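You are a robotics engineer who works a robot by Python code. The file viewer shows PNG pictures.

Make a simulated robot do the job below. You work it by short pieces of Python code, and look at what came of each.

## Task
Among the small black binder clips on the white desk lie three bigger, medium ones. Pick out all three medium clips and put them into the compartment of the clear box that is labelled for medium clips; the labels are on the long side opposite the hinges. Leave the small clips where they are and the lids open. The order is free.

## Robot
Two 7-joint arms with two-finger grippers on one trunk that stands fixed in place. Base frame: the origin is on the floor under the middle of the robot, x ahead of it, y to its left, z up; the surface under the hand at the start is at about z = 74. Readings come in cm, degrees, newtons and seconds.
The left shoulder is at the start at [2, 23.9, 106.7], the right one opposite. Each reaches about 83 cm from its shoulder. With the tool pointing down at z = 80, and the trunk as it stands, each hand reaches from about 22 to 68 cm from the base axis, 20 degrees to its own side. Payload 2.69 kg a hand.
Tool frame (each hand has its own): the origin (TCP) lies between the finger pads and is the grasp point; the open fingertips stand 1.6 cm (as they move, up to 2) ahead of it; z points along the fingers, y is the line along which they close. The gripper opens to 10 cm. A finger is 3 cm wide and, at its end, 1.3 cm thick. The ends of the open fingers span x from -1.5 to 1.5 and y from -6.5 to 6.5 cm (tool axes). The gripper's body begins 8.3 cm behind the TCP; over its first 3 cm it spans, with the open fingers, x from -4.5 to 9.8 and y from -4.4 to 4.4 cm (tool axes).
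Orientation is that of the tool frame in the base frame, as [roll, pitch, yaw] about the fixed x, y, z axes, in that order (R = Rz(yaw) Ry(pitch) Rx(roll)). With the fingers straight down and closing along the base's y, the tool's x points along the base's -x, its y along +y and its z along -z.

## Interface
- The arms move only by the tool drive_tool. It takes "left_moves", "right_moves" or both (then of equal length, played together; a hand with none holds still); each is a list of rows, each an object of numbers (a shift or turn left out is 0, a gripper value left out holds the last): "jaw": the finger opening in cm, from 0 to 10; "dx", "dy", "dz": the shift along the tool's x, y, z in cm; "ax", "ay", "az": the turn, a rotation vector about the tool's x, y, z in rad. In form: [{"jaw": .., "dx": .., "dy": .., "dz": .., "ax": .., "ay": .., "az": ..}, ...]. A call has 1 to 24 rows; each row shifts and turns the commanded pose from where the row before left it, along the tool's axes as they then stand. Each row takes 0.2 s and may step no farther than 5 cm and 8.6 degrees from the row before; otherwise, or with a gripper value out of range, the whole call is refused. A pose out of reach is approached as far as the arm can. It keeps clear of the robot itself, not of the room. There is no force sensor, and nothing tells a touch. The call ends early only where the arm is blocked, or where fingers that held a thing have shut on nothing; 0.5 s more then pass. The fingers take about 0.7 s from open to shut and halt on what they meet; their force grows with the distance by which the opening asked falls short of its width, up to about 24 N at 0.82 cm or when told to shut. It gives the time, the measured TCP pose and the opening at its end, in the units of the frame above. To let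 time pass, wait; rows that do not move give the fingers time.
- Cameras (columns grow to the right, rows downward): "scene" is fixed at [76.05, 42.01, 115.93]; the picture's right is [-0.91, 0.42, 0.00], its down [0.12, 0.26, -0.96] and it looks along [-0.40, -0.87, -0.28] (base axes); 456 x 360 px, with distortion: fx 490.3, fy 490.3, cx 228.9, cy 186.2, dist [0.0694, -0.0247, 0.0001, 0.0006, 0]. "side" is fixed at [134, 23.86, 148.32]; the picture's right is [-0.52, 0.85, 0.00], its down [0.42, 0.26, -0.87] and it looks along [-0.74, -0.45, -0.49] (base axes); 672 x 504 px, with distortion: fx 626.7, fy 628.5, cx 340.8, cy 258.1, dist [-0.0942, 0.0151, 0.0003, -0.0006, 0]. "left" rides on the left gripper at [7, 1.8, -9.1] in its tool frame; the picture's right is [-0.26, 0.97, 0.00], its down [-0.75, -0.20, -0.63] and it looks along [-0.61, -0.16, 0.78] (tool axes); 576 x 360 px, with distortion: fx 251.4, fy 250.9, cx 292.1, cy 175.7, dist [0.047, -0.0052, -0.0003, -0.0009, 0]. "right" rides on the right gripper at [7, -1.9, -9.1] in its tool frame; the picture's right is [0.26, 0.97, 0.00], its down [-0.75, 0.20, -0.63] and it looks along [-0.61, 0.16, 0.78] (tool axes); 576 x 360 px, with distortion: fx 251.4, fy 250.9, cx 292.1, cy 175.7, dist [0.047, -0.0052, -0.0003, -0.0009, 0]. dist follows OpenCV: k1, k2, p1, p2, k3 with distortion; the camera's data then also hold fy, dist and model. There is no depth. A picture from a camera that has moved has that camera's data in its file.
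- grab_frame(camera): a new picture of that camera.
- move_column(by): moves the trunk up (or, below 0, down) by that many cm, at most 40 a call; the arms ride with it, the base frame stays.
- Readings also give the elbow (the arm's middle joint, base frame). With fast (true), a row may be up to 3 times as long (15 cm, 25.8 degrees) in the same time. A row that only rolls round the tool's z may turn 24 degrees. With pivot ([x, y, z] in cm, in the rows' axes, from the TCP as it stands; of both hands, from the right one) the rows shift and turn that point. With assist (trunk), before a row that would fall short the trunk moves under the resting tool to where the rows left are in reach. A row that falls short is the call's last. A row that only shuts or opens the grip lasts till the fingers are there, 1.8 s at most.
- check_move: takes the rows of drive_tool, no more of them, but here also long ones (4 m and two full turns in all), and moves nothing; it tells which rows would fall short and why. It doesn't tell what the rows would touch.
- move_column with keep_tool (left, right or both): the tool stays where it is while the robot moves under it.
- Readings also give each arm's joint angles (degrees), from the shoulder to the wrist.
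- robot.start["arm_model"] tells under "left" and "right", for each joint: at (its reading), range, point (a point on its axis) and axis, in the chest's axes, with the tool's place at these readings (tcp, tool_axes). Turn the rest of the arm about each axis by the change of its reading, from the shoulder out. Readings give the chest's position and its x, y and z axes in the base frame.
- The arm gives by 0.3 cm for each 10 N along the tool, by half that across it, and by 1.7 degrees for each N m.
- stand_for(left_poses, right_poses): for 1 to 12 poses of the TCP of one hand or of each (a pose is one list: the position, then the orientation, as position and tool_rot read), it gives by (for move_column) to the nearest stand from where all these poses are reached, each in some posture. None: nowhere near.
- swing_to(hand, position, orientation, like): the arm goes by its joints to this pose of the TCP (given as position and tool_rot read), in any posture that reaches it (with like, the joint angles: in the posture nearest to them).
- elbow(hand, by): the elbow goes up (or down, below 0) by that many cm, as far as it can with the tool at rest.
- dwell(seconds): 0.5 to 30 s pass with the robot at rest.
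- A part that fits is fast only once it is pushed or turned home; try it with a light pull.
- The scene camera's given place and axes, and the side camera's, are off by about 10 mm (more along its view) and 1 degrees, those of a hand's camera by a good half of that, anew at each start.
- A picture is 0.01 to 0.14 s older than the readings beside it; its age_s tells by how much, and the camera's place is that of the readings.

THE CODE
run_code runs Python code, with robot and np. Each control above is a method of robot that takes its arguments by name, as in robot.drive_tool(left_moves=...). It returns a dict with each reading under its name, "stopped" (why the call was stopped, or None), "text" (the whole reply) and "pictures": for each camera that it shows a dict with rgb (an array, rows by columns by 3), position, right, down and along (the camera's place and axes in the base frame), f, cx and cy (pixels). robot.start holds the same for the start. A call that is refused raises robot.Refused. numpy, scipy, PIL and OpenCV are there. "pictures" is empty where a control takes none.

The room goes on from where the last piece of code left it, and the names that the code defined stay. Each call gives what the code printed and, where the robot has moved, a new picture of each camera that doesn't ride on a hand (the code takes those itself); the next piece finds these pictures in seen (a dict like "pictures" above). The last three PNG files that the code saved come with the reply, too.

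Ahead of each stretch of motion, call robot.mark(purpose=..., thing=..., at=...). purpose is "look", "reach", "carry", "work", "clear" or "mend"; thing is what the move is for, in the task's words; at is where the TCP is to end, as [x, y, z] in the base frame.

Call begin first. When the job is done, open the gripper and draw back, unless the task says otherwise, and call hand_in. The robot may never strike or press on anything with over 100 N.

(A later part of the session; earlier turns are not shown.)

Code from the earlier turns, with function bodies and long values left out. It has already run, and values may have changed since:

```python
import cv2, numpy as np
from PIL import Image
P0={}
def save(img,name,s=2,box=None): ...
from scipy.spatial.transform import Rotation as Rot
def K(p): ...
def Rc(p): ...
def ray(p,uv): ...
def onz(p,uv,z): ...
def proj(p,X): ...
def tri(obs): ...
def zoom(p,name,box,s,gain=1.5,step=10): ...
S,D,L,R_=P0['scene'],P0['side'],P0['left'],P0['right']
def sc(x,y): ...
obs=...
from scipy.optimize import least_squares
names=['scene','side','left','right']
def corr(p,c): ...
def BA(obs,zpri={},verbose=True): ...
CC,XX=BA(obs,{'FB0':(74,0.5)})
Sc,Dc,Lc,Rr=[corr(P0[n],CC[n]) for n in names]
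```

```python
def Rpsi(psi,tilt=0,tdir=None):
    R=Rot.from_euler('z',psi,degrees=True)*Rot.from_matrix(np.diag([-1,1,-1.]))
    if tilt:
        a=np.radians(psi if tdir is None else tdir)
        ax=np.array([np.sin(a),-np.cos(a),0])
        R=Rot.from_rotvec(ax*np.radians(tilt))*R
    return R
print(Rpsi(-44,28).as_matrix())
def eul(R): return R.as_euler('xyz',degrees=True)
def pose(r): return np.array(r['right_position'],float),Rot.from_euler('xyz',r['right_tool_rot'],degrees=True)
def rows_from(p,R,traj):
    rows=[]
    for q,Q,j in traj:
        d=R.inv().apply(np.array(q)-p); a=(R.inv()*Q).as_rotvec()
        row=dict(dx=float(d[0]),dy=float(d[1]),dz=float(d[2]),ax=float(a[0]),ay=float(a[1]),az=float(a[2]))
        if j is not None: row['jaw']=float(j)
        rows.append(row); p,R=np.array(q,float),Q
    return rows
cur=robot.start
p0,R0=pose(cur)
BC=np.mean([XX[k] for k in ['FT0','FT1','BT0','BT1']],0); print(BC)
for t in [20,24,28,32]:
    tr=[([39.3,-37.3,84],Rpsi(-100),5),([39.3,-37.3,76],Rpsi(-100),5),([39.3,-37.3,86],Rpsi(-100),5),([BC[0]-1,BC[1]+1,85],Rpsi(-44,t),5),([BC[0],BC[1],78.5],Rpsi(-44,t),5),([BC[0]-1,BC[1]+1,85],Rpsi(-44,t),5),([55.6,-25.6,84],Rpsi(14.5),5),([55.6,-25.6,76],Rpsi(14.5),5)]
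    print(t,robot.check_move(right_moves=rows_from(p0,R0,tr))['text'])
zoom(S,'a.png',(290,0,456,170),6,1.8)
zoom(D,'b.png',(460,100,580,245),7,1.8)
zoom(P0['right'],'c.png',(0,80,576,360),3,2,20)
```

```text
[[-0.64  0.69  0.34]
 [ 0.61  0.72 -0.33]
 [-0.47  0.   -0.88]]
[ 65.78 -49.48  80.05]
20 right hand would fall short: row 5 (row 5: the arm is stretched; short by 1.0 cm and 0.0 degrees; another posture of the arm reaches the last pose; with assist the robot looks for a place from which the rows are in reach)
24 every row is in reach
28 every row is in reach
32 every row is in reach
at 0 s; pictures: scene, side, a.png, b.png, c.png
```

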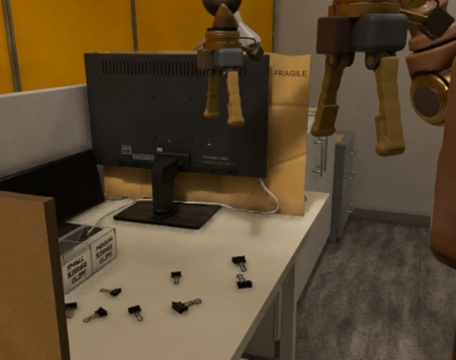

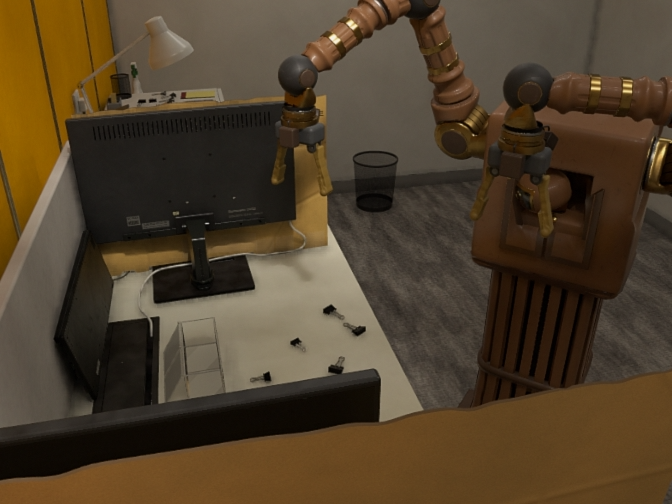

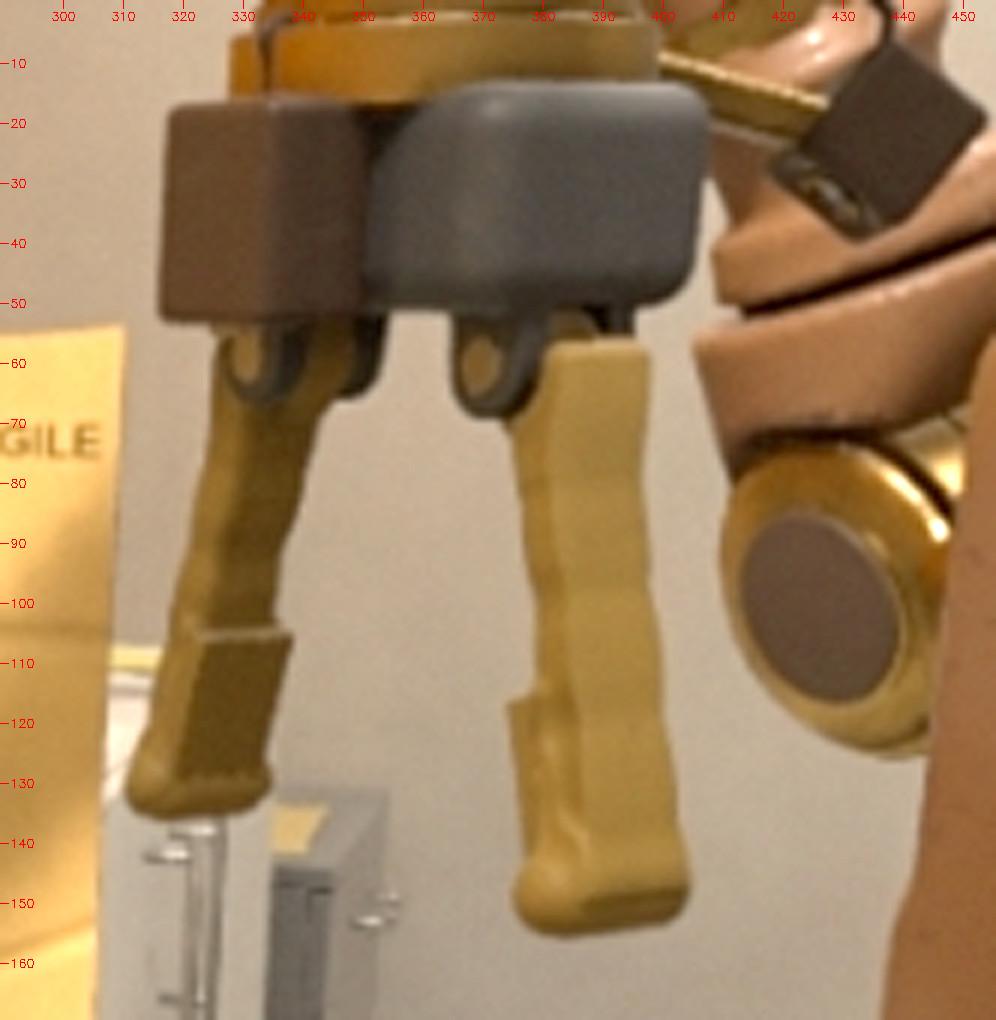

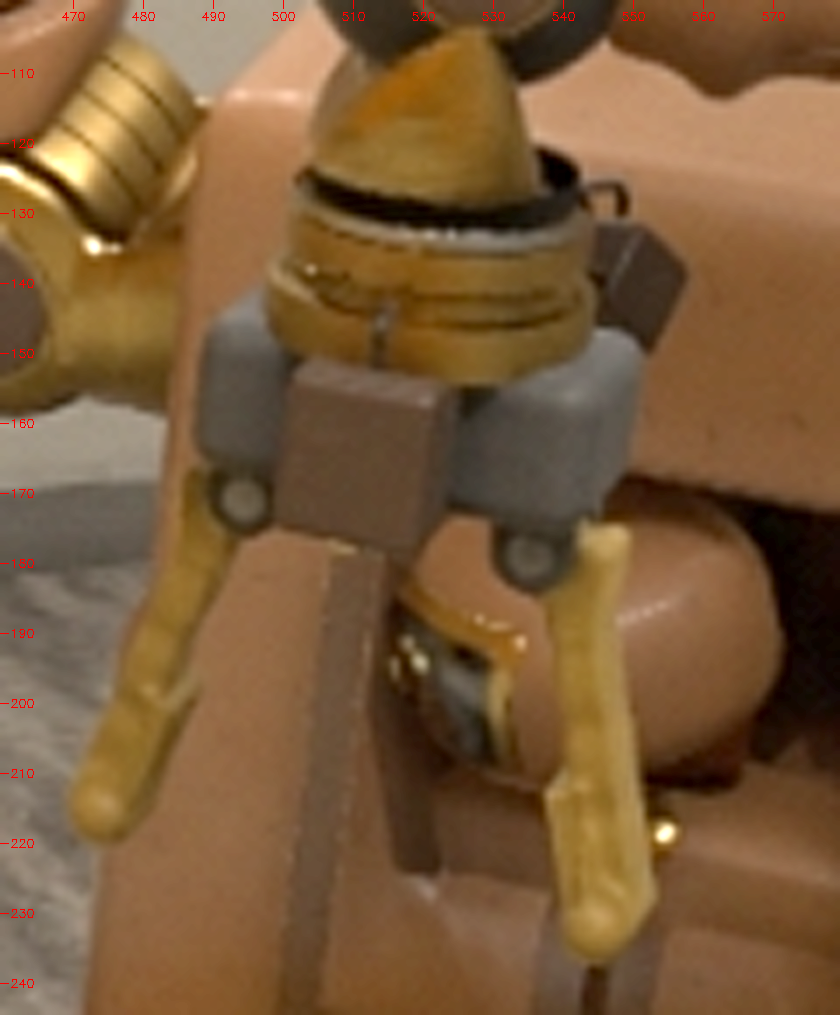

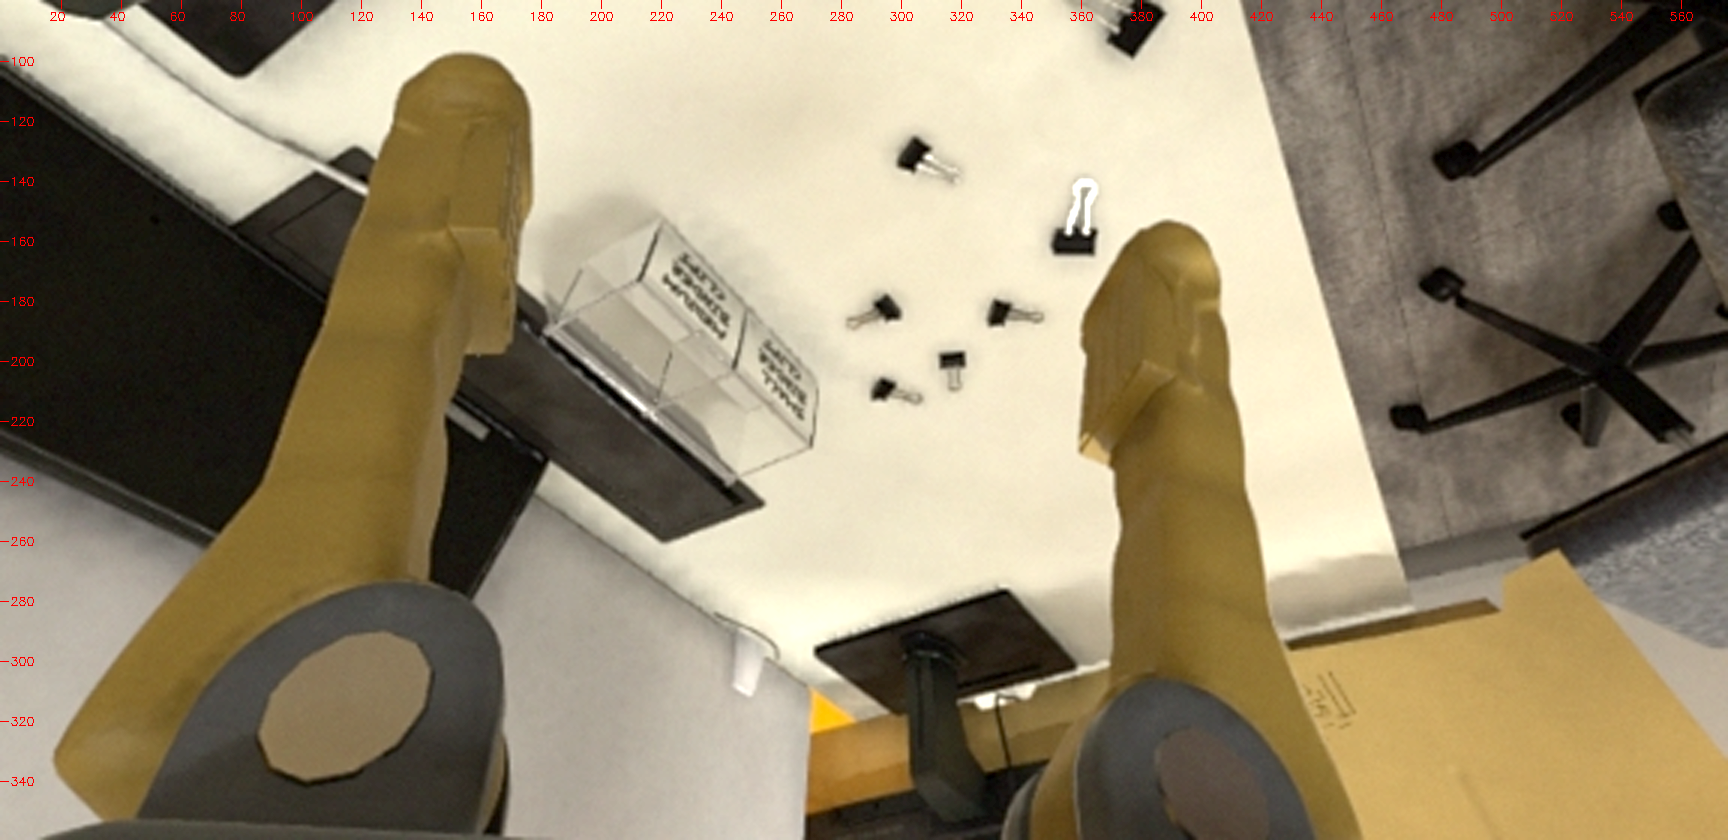

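```python
from scipy.spatial.transform import Slerp
cmd=[p0.copy(),R0]
def ease(t): return t*t*(3-2*t)
def drive(traj):
    global cur
    rows=rows_from(cmd[0],cmd[1],traj)
    r=robot.drive_tool(right_moves=rows)
    cur=r; p,R=pose(r)
    cmd[0],cmd[1]=np.array(traj[-1][0],float),traj[-1][1]
    print('stopped',r['stopped'],'pos',p,'err',p-cmd[0],'rot err',np.degrees((cmd[1].inv()*R).as_rotvec()),'open',r['right_opening'],'q',r['right_joint angles'],'elbow',r['right_elbow'],'t',r['time'])
    if r['stopped']: cmd[0],cmd[1]=p,R; print(r['text'])
    return r
def line(q,Q,n,j0=None,j1=None):
    sl=Slerp([0,1],Rot.concatenate([cmd[1],Q])); tr=[]
    for i in range(1,n+1):
        s=ease(i/n); tr.append((cmd[0]+(np.array(q)-cmd[0])*s,sl(s),None if j1 is None else j0+(j1-j0)*s))
    return tr
def grab(c,n=1):
    ps=[robot.grab_frame(camera=c)['pictures'][c] for i in range(n)]
    p=dict(ps[-1]); p['name']=c
    p['rgb']=np.mean([q['rgb'] for q in ps],0).round().astype(np.uint8)
    p['tcp']=pose(cur)
    return p
tgt=[39.3,-37.4,80.5]
robot.mark(purpose='reach',thing='first medium binder clip',at=tgt)
drive(line(tgt,Rpsi(-100),18,10,4.5))
H1=grab('right',3); S1=grab('scene',3); D1=grab('side',3); L1=grab('left',3)
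zoom(H1,'a.png',(0,0,576,360),2.5,1.6,20)
zoom(S1,'b.png',(170,180,300,320),8,1.6)
```

```text
stopped None pos [ 39.16 -37.22  80.51] err [-0.14  0.18  0.01] rot err [0.1 0.  0.1] open 4.63 q [133.8, 0.4, -25.1, 115.3, 42.7, -26.7, 42.6] elbow [27.03, -25.36, 127.04] t 4.2
at 4 s; pictures: scene, side, a.png, b.png
```

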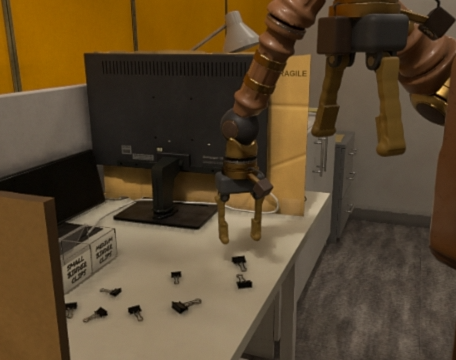

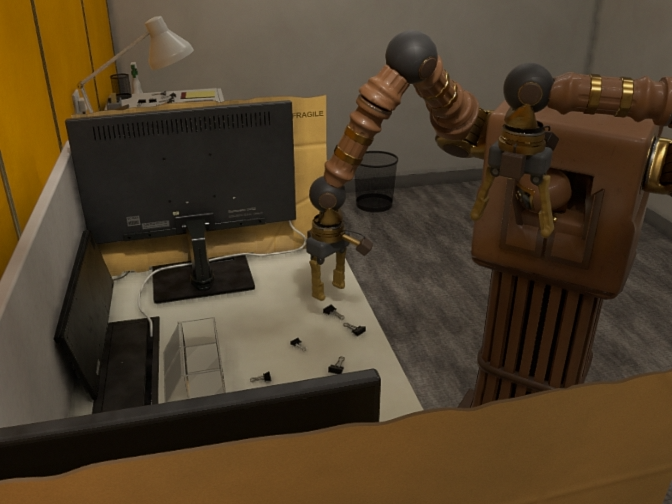

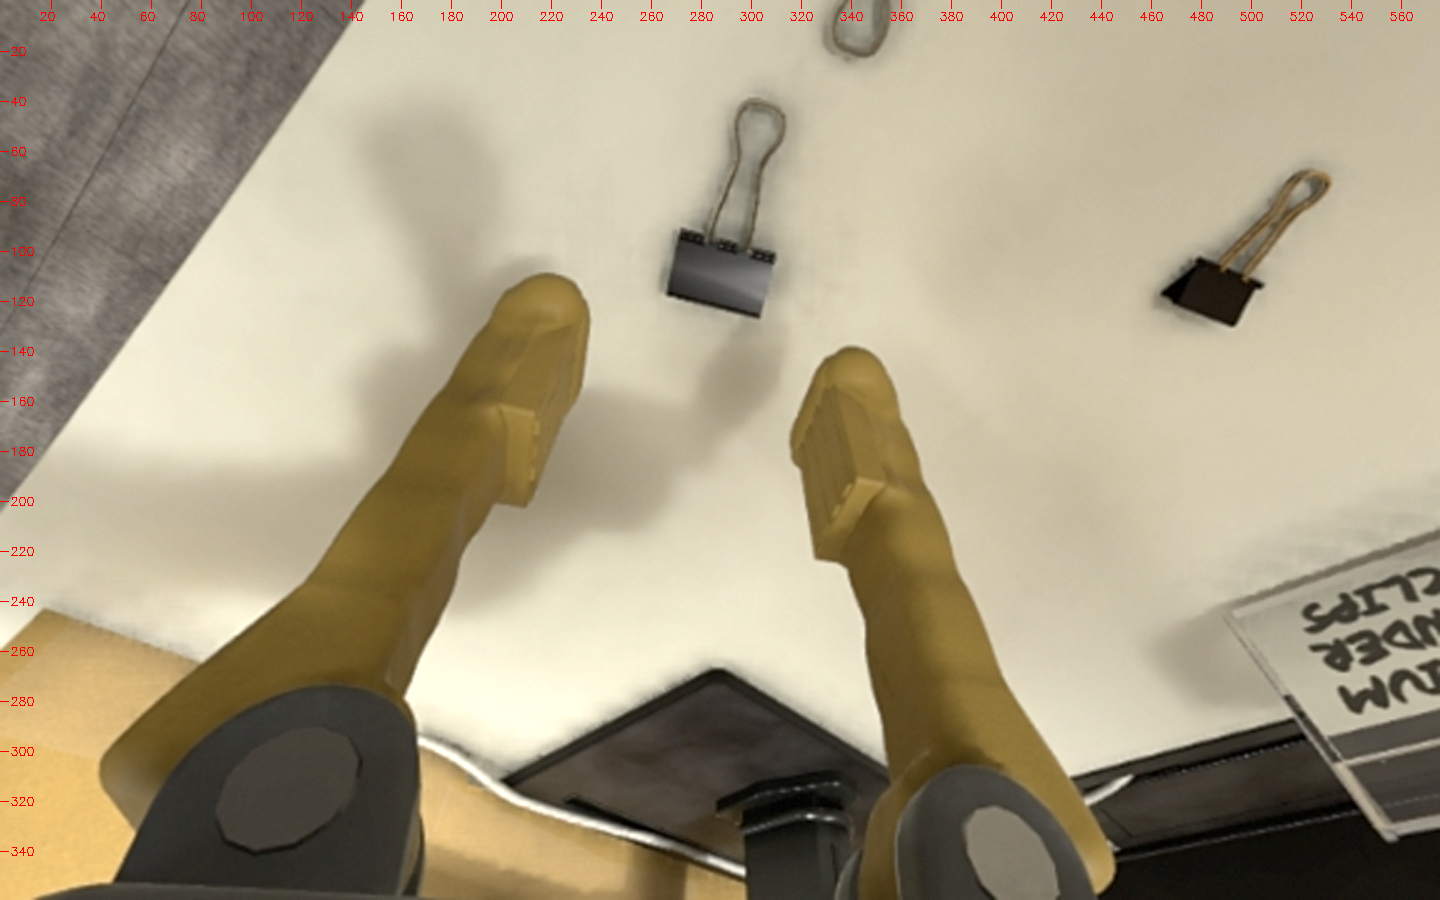

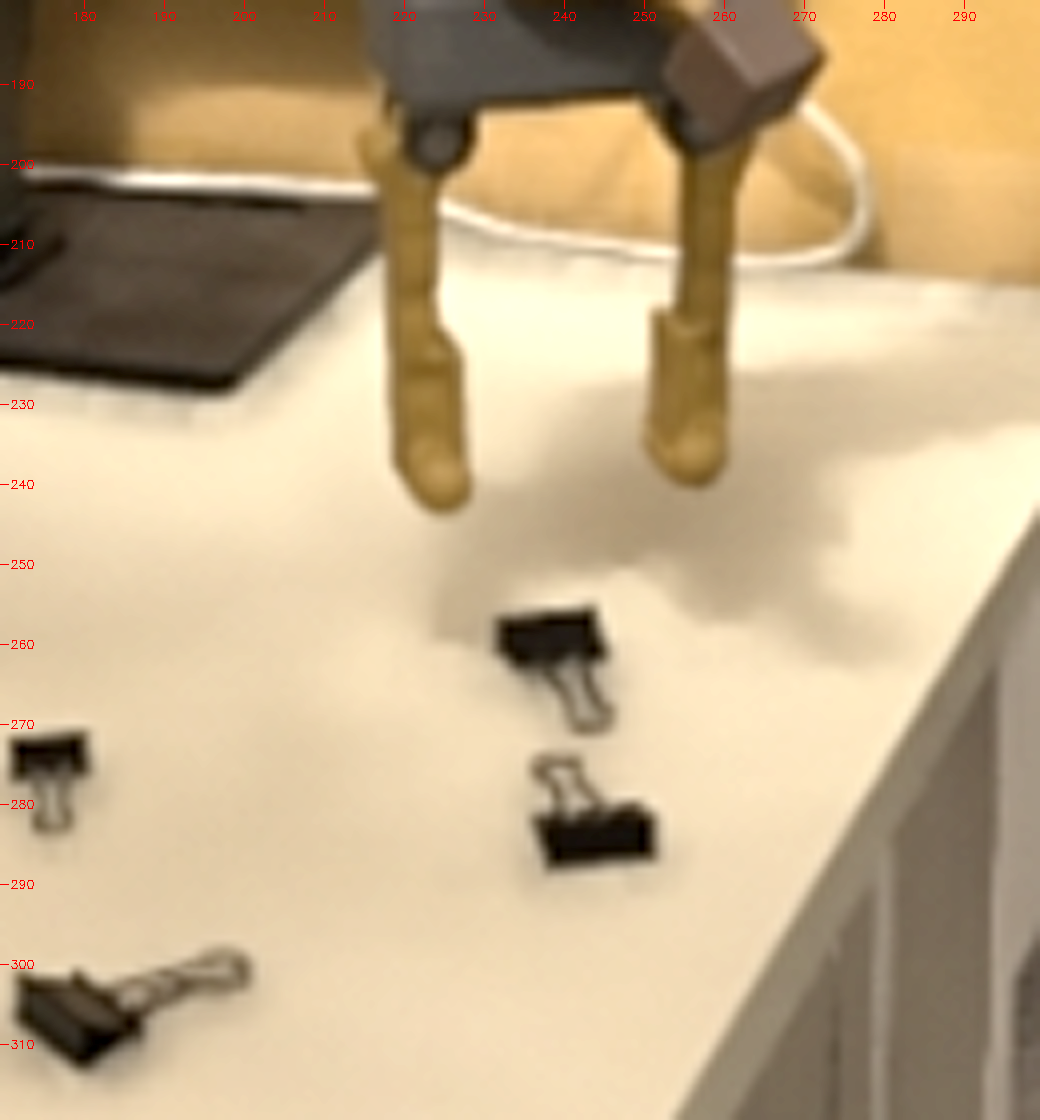

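```python
zoom(H1,'a.png',(250,0,370,135),8,1.6,10)
zoom(H1,'b.png',(440,50,576,350),4,1.6,10)
zoom(R_,'c.png',(312,28,395,105),14,1.6,5)
Hc=corr(H1,CC['right'])
for k in ['A','At','Bt','s1','FB0','FT0','BT0','m0']: print(k,proj(Hc,XX[k]))
```

```text
A [[289.78 120.41]]
At [[309.51  54.73]]
Bt [[339.55  38.38]]
s1 [[479.51 128.04]]
FB0 [[483.58 246.68]]
FT0 [[529.36 308.83]]
BT0 [[545.93 332.14]]
m0 [[289.27 272.4 ]]
at 4 s; pictures: a.png, b.png, c.png
```

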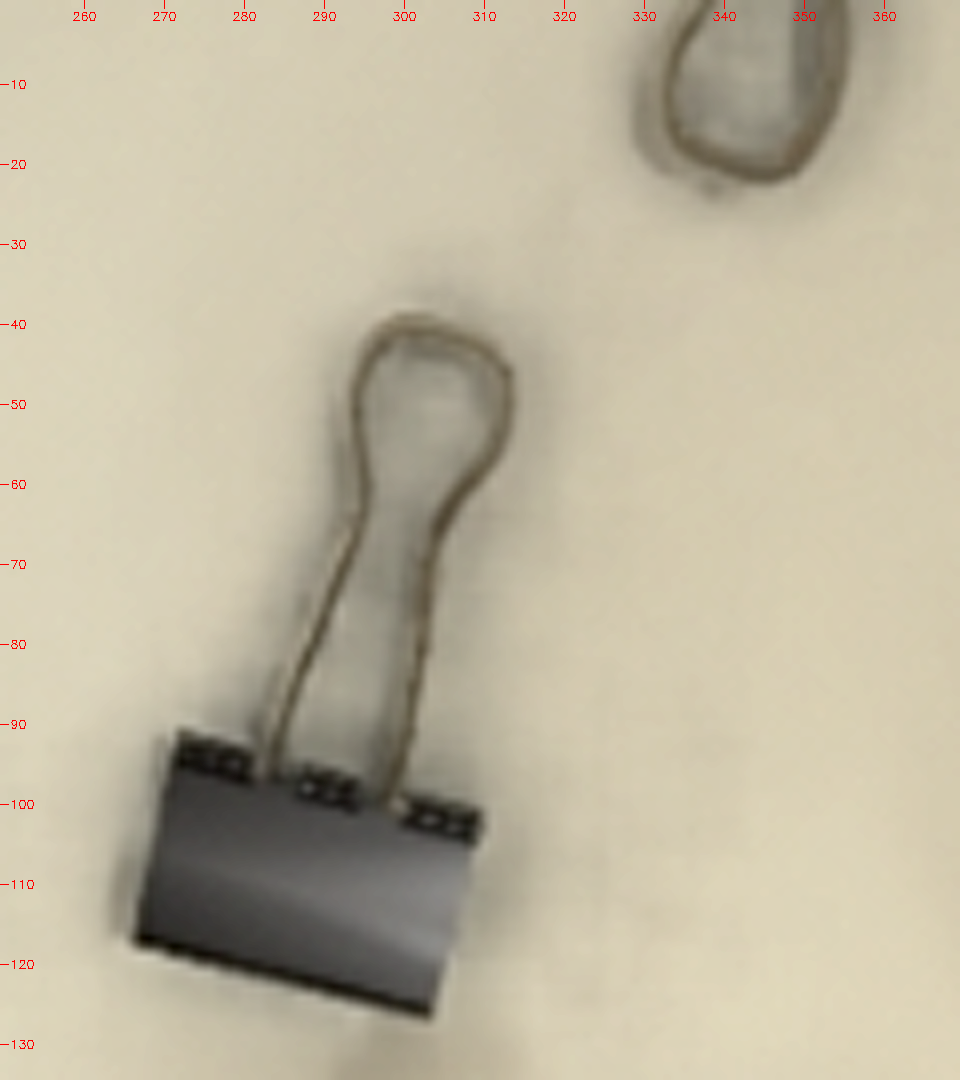

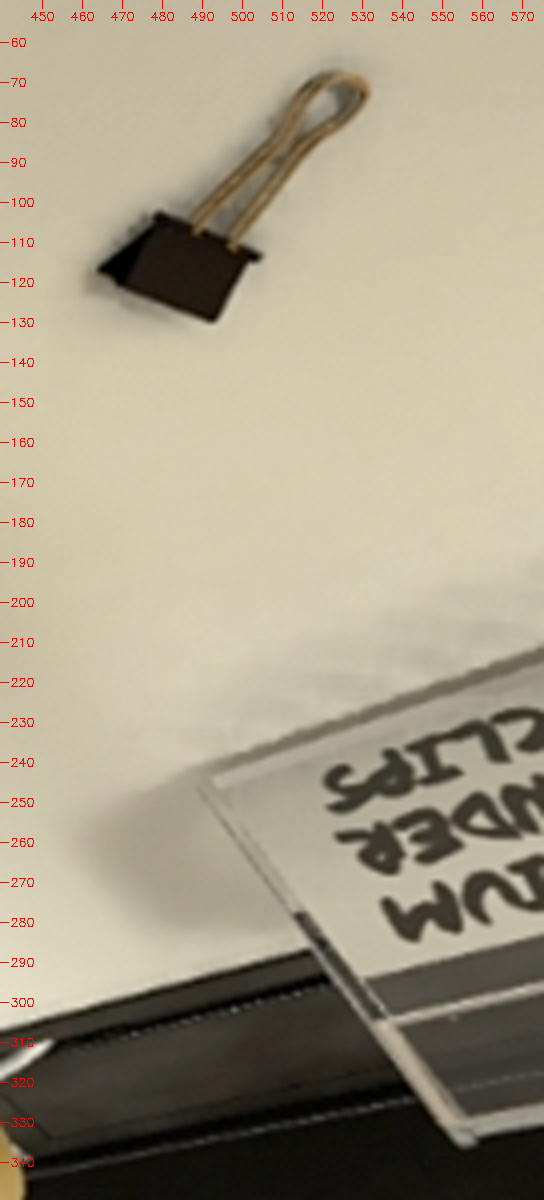

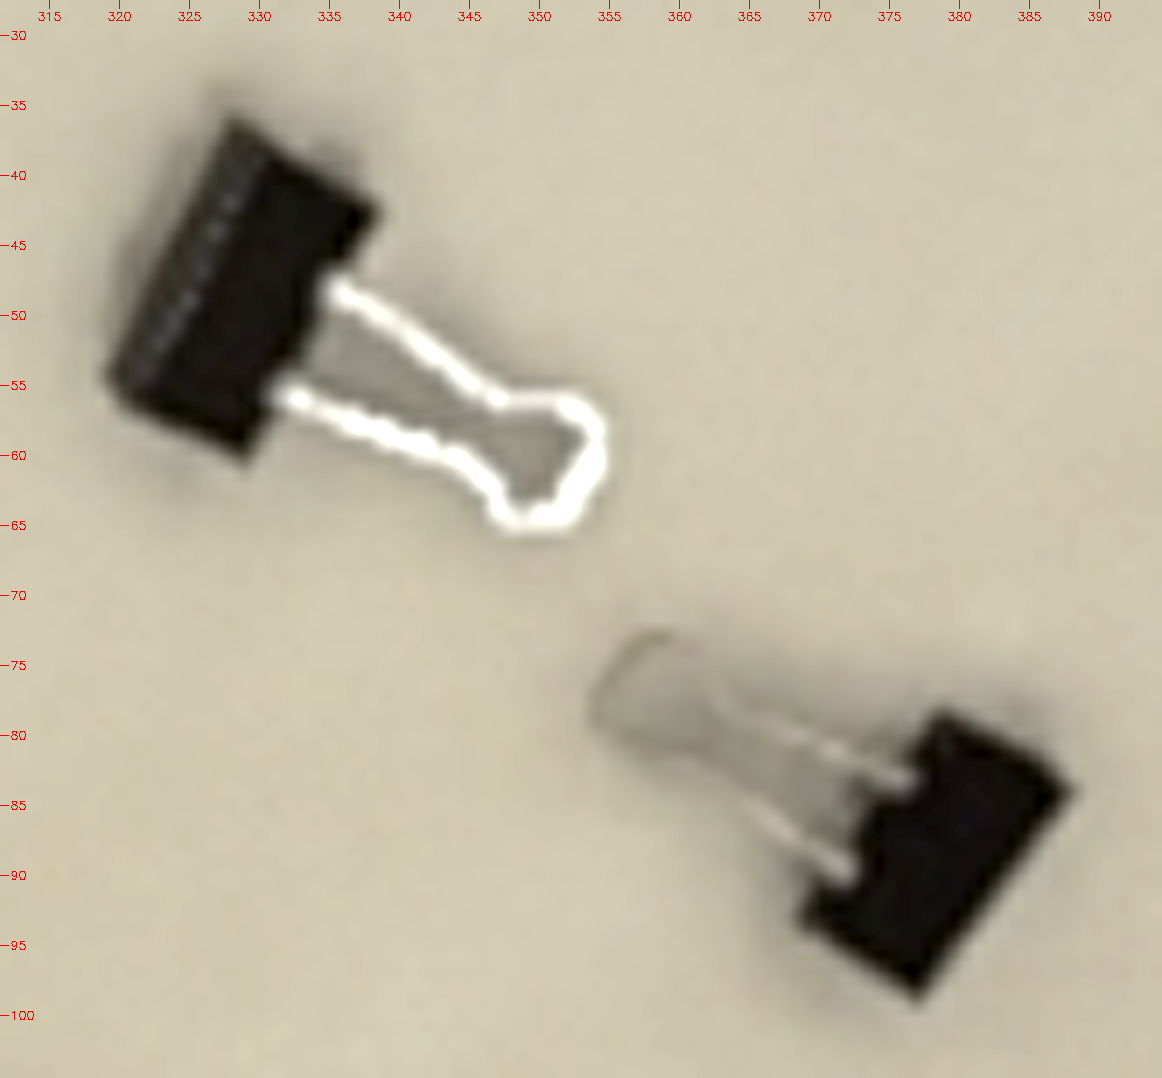

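```python
R_['tcp']=(p0,R0)
obs['At']=obs['At']+[(H1,(305.5,41))]; obs['Bt']=obs['Bt']+[(H1,(341,21))]
obs['FB0']=obs['FB0']+[(H1,(489.5,243))]; obs['FT0']=obs['FT0']+[(H1,(535,305))]; obs['BT0']=obs['BT0']+[(H1,(553,330))]; obs['m0']=obs['m0']+[(H1,(287,269))]
obs['Ar0']=[(R_,(338.3,42.3)),(H1,(272,91.5))]; obs['Ar1']=[(R_,(329.2,60.3)),(H1,(309.7,101.3))]
obs['As0']=[(R_,(330.3,38)),(H1,(266.3,117.5)),(L,(33.5,62)),(S,(243.7,255.7))]; obs['As1']=[(R_,(320.7,56)),(H1,(303.3,126.7)),(L,(46,79.7)),(S,(231.5,256.7))]
pads=[(R_,[(166.5,156),(169,197),(381,200),(359.5,228)]),(H1,[(212.5,164),(210,201.5),(339.5,192),(325.5,222.5)])]
def BA2(obs,pads,verbose=True):
    keys=list(obs); X0=np.array([tri(obs[k])[0] for k in keys])
    views=[]
    for k in keys:
        for p,uv in obs[k]:
            if p['name']=='right' and not any(p is v for v in views): views.append(p)
    vi={id(v):i for i,v in enumerate(views)}; nv=len(views); npd=1+2*len(pads)
    sig=np.array([[.7,.7,1.2,.012,.012,.012]]*2+[[.4,.4,.6,.008,.008,.008]]*2)
    def un(x): return x[:24].reshape(4,6),x[24:24+6*nv].reshape(-1,6),x[24+6*nv:24+6*nv+npd],x[24+6*nv+npd:].reshape(-1,3)
    def f(x):
        C,V,pd,X=un(x); r=[(C/sig).ravel(),(V/np.array([.05]*3+[.0015]*3)).ravel()]; cache={}
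        for k,Xk in zip(keys,X):
            for p,uv in obs[k]:
                if id(p) not in cache: cache[id(p)]=corr(p,C[names.index(p['name'])]+(V[vi[id(p)]] if id(p) in vi else 0))
                r.append((proj(cache[id(p)],Xk)[0]-uv)/0.6)
        for i,(p,uvs) in enumerate(pads):
            a,b,c=pd[0],pd[1+2*i],pd[2+2*i]
            T=p['tcp'][0]+p['tcp'][1].apply([[a,-b,c],[-a,-b,c],[a,b,c],[-a,b,c]])
            r.append(((proj(corr(p,C[3]),T)-np.array(uvs))/1.0).ravel())
        return np.concatenate(r)
    s=least_squares(f,np.r_[np.zeros(24+6*nv),1,[3,-1.5]*len(pads),X0.ravel()],x_scale='jac')
    C,V,pd,X=un(s.x); sd=un(np.sqrt(np.diag(np.linalg.inv(s.jac.T@s.jac))))
    if verbose:
        print('rms',np.sqrt(np.mean(s.fun**2)),'pads',pd,sd[2],s.fun[-8*len(pads):]); print(V[:,:3],np.degrees(V[:,3:]))
        for i,n in enumerate(names): print(n,C[i][:3],np.degrees(C[i][3:]),sd[0][i][:3])
        for i,k in enumerate(keys): print(k,X[i],sd[3][i])
    return dict(zip(names,C)),dict(zip(keys,X))
CC,XX=BA2(obs,pads)
zoom(D1,'a.png',(295,235,375,340),10,1.6,10)
zoom(L1,'b.png',(0,20,140,160),7,2,10)
```

```text
rms 0.5739816110815776 pads [ 1.02  4.32 -1.76  2.62 -1.65] [0.02 0.06 0.35 0.04 0.35] [-0.65  0.78 -0.89 -1.06 -1.65 -0.85 -0.32  1.    0.98  1.09  0.09  0.41
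  2.27 -1.12 -0.39 -0.4 ]
[[ 0.02 -0.01 -0.02]
 [ 0.01  0.01  0.02]] [[ 0.    0.06 -0.01]
 [-0.01 -0.02  0.03]]
scene [-0.28  0.31 -0.94] [-0.22 -0.82  0.2 ] [0.37 0.43 0.47]
side [0.12 0.11 0.65] [ 0.82 -0.21 -0.31] [0.47 0.51 0.61]
left [-0.06  0.37  0.65] [0.07 0.63 0.04] [0.27 0.28 0.33]
right [ 0.66 -0.01 -0.39] [-0.19  0.12  0.14] [0.05 0.24 0.27]
A [ 39.56 -36.76  74.63] [0.07 0.11 0.37]
B [ 42.8  -27.69  74.5 ] [0.08 0.11 0.36]
C [ 55.73 -25.13  74.5 ] [0.12 0.13 0.36]
s1 [ 52.57 -36.38  74.45] [0.1  0.12 0.37]
s2 [ 63.97 -34.7   74.35] [0.15 0.16 0.37]
s3 [ 62.42 -27.48  74.49] [0.15 0.18 0.37]
s4 [ 67.34 -29.07  74.47] [0.17 0.19 0.38]
s5 [ 71.46 -33.02  74.53] [0.18 0.2  0.38]
At [ 40.32 -32.79  74.25] [0.06 0.09 0.36]
Bt [ 42.01 -31.73  74.31] [0.06 0.09 0.36]
Ct [ 51.73 -26.11  74.3 ] [0.1  0.13 0.36]
FT0 [ 60.81 -49.66  80.1 ] [0.13 0.15 0.36]
FT1 [ 66.46 -43.8   80.06] [0.15 0.16 0.36]
BT0 [ 65.39 -53.96  80.15] [0.15 0.17 0.37]
BT1 [ 70.86 -47.96  80.19] [0.17 0.17 0.37]
FB0 [ 60.83 -49.6   74.16] [0.14 0.16 0.38]
FB1 [ 66.37 -43.73  74.14] [0.16 0.18 0.39]
m0 [ 41.01 -55.74  74.58] [0.09 0.16 0.38]
m1 [ 57.18 -70.7   74.46] [0.16 0.26 0.42]
FT2 [ 72.34 -37.88  80.14] [0.2  0.17 0.37]
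BT2 [ 76.62 -42.    80.13] [0.21 0.19 0.38]
Ar0 [ 38.56 -35.72  74.39] [0.06 0.1  0.38]
Ar1 [ 40.97 -36.13  74.42] [0.07 0.1  0.39]
As0 [ 38.28 -37.12  75.13] [0.06 0.1  0.36]
As1 [ 40.69 -37.6   75.1 ] [0.06 0.1  0.36]
at 4 s; pictures: a.png, b.png
```

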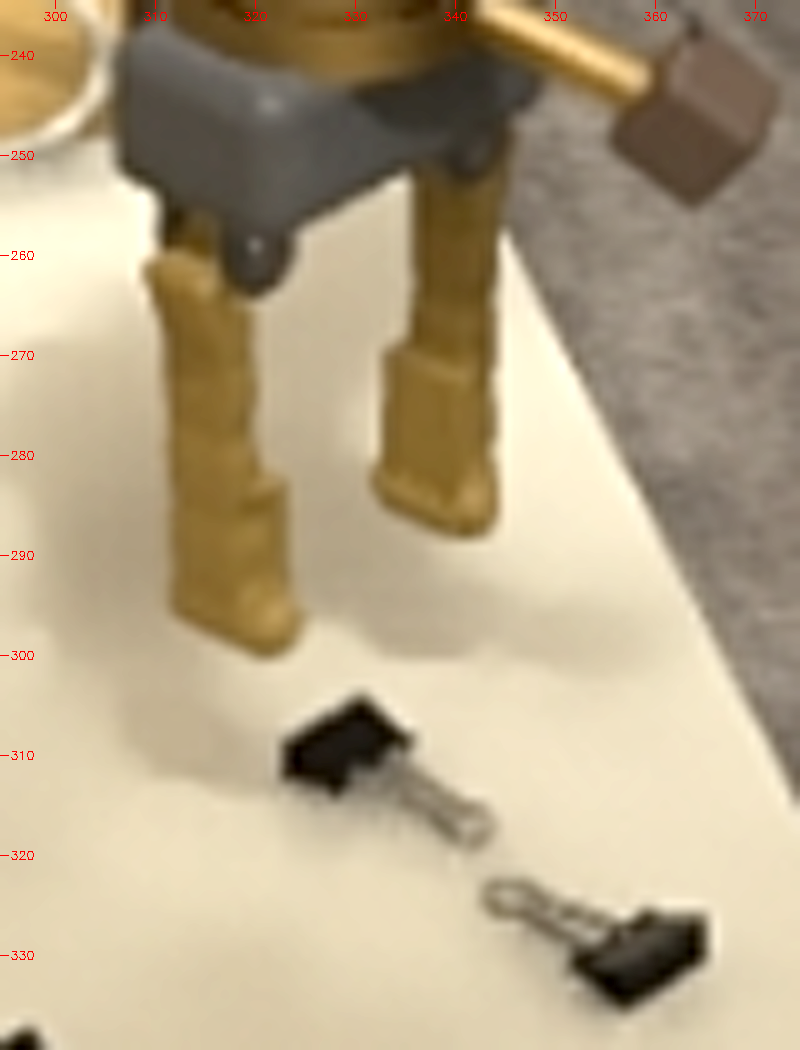

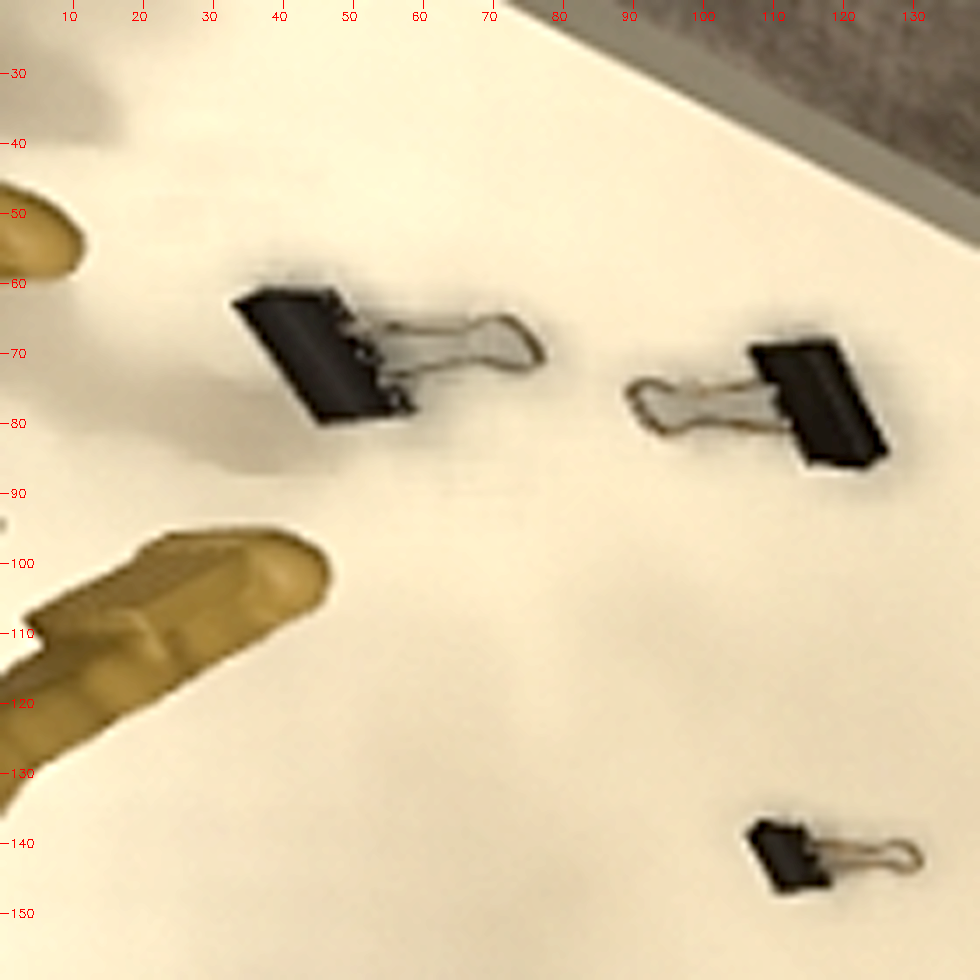

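```python
def cc(p): return corr(p,CC[p['name']])
for o in [[(H1,(340.3,152.7)),(S1,(224.7,240.2)),(D1,(321.2,296.8)),(L1,(37.5,100.8))],[(H1,(220,124)),(S1,(256.8,237)),(D1,(341,285)),(L1,(2,53))]]:
    for oo in [o,o[1:]]:
        X,res=tri([(cc(p),uv) for p,uv in oo]); print(X,res,H1['tcp'][1].inv().apply(X-H1['tcp'][0]))
def circ(p,X,r):
    q=cc(p); d=X-q['position']; d/=np.linalg.norm(d); a=np.cross(d,[0,0,1]); a/=np.linalg.norm(a); b=np.cross(d,a)
    t=np.linspace(0,2*np.pi,40); return proj(q,X+r*(np.outer(np.cos(t),a)+np.outer(np.sin(t),b)))
def overlay(p,name,box,s,curves,gain=1.6):
    zoom(p,name,box,s,gain,10 if s>=4 else 20); im=np.array(Image.open(name))
    for c in curves: cv2.polylines(im,[((np.array(c)-box[:2]+.5)*s).round().astype(np.int32)],False,(0,0,255),1)
    Image.fromarray(im).save(name)
T=H1['tcp'][0]+H1['tcp'][1].apply([[x,y,1.2] for x in(-.87,.87) for y in (-2.93,2.93)])
overlay(H1,'a.png',(180,90,380,230),6,[circ(H1,X,.65) for X in T])
overlay(S1,'b.png',(210,215,270,275),12,[circ(S1,X,.65) for X in T])
overlay(D1,'c.png',(300,265,360,325),12,[circ(D1,X,.65) for X in T])
```

```text
[ 42.43 -36.82  79.2 ] [array([1.5, 1.9]), array([0.4, 0. ]), array([-0.1,  0.1]), array([ 0.3, -0.4])] [0.96 3.15 1.3 ]
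[ 42.47 -36.82  79.24] [array([ 0.2, -0.1]), array([-0.2,  0. ]), array([ 0.4, -0. ])] [0.97 3.19 1.26]
[ 36.37 -35.63  79.26] [array([-0.5,  0.9]), array([-0.5, -0. ]), array([0.5, 0.3]), array([-0.6, -0.2])] [ 1.08 -3.02  1.26]
[ 36.34 -35.67  79.24] [array([-0.5, -0. ]), array([0.4, 0.2]), array([-1. , -0.4])] [ 1.03 -3.04  1.28]
at 4 s; pictures: a.png, b.png, c.png
```

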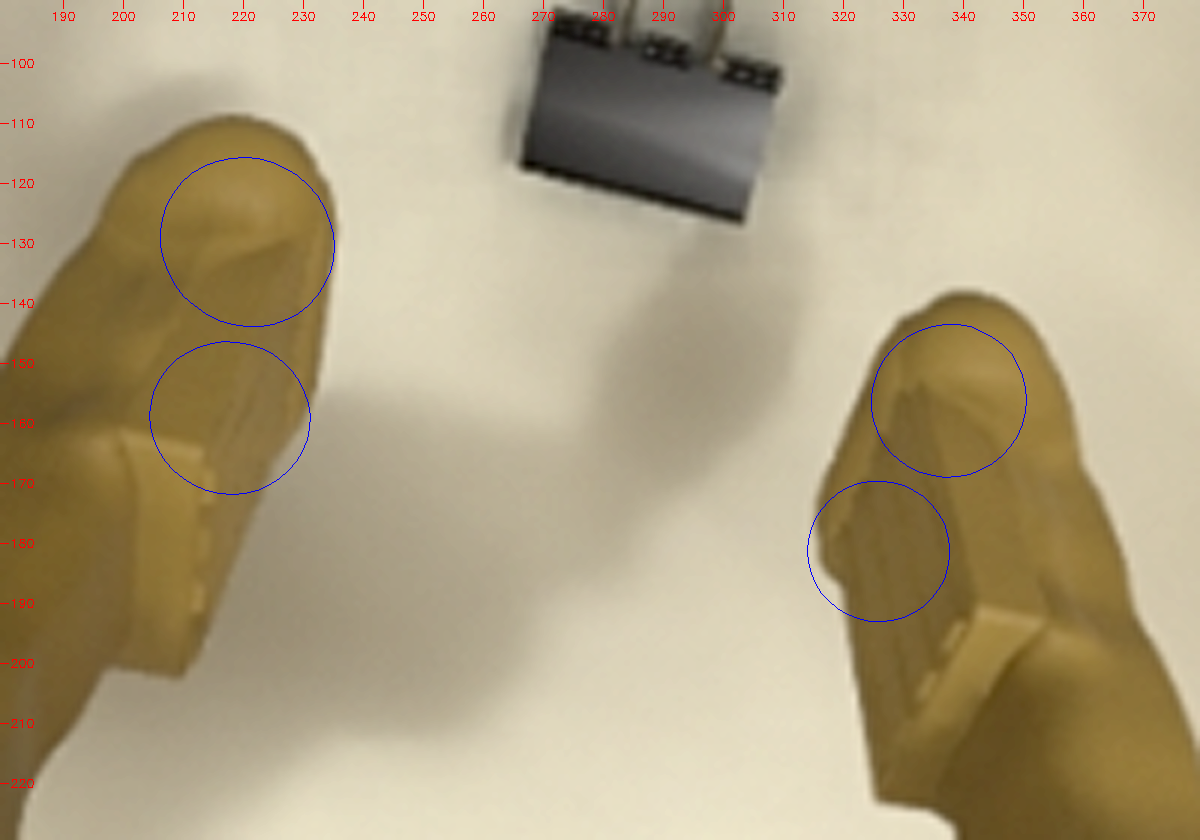

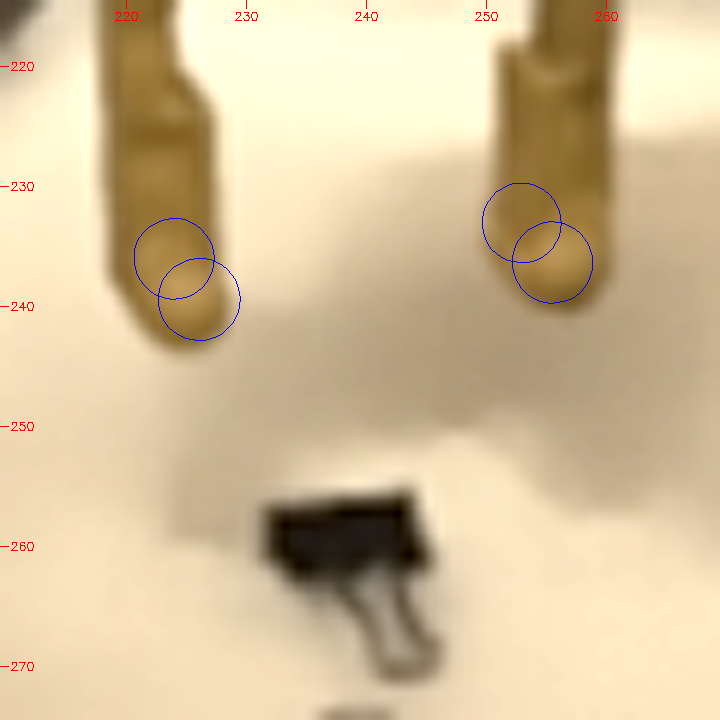

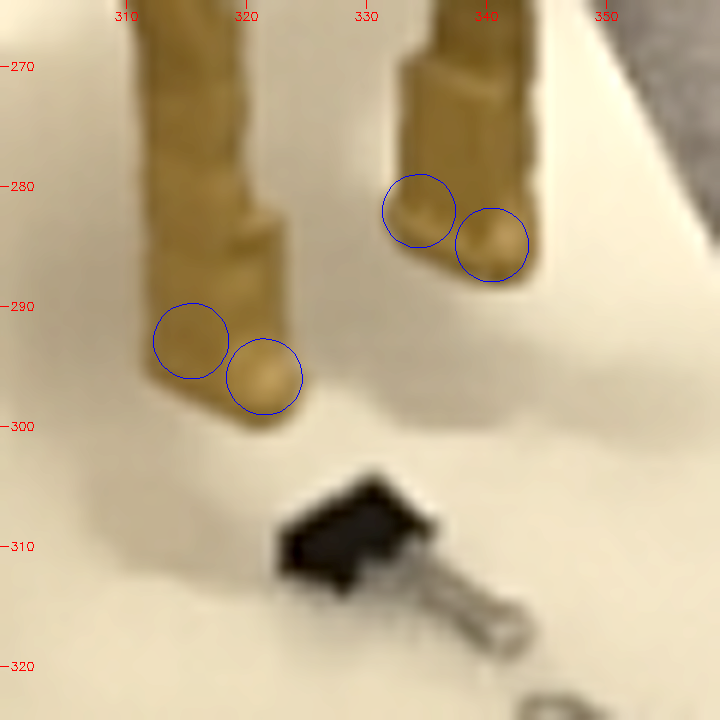

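```python
tgt=[39.68,-36.85,76.15]
robot.mark(purpose='reach',thing='first medium binder clip',at=tgt)
drive(line(tgt,Rpsi(-100.3),5))
H2=grab('right',3); S2=grab('scene',3); L2=grab('left',3)
zoom(H2,'a.png',(170,30,400,230),5,1.6,20)
zoom(S2,'b.png',(205,225,275,295),12,1.6)
zoom(L2,'c.png',(0,20,140,160),7,2,10)
for k in ['Ar0','Ar1','As0','As1','At']: print(k,proj(cc(H2),XX[k]),H2['tcp'][1].inv().apply(XX[k]-H2['tcp'][0]))
```

```text
stopped None pos [ 39.58 -36.63  76.03] err [-0.1   0.22 -0.12] rot err [ 0.4 -0.1  0. ] open 4.63 q [127.5, 3.4, -21.2, 112.6, 44.6, -21.5, 42.0] elbow [29.28, -26.72, 124.07] t 6.0
Ar0 [[262.62 135.79]] [ 0.71 -1.16  1.64]
Ar1 [[309.56 146.5 ]] [0.74 1.29 1.6 ]
As0 [[255.65 166.67]] [-0.72 -1.18  0.9 ]
As1 [[301.54 176.39]] [-0.75  1.27  0.92]
At [[304.15  77.85]] [3.91 0.05 1.77]
at 6 s; pictures: scene, side, a.png, b.png, c.png
```

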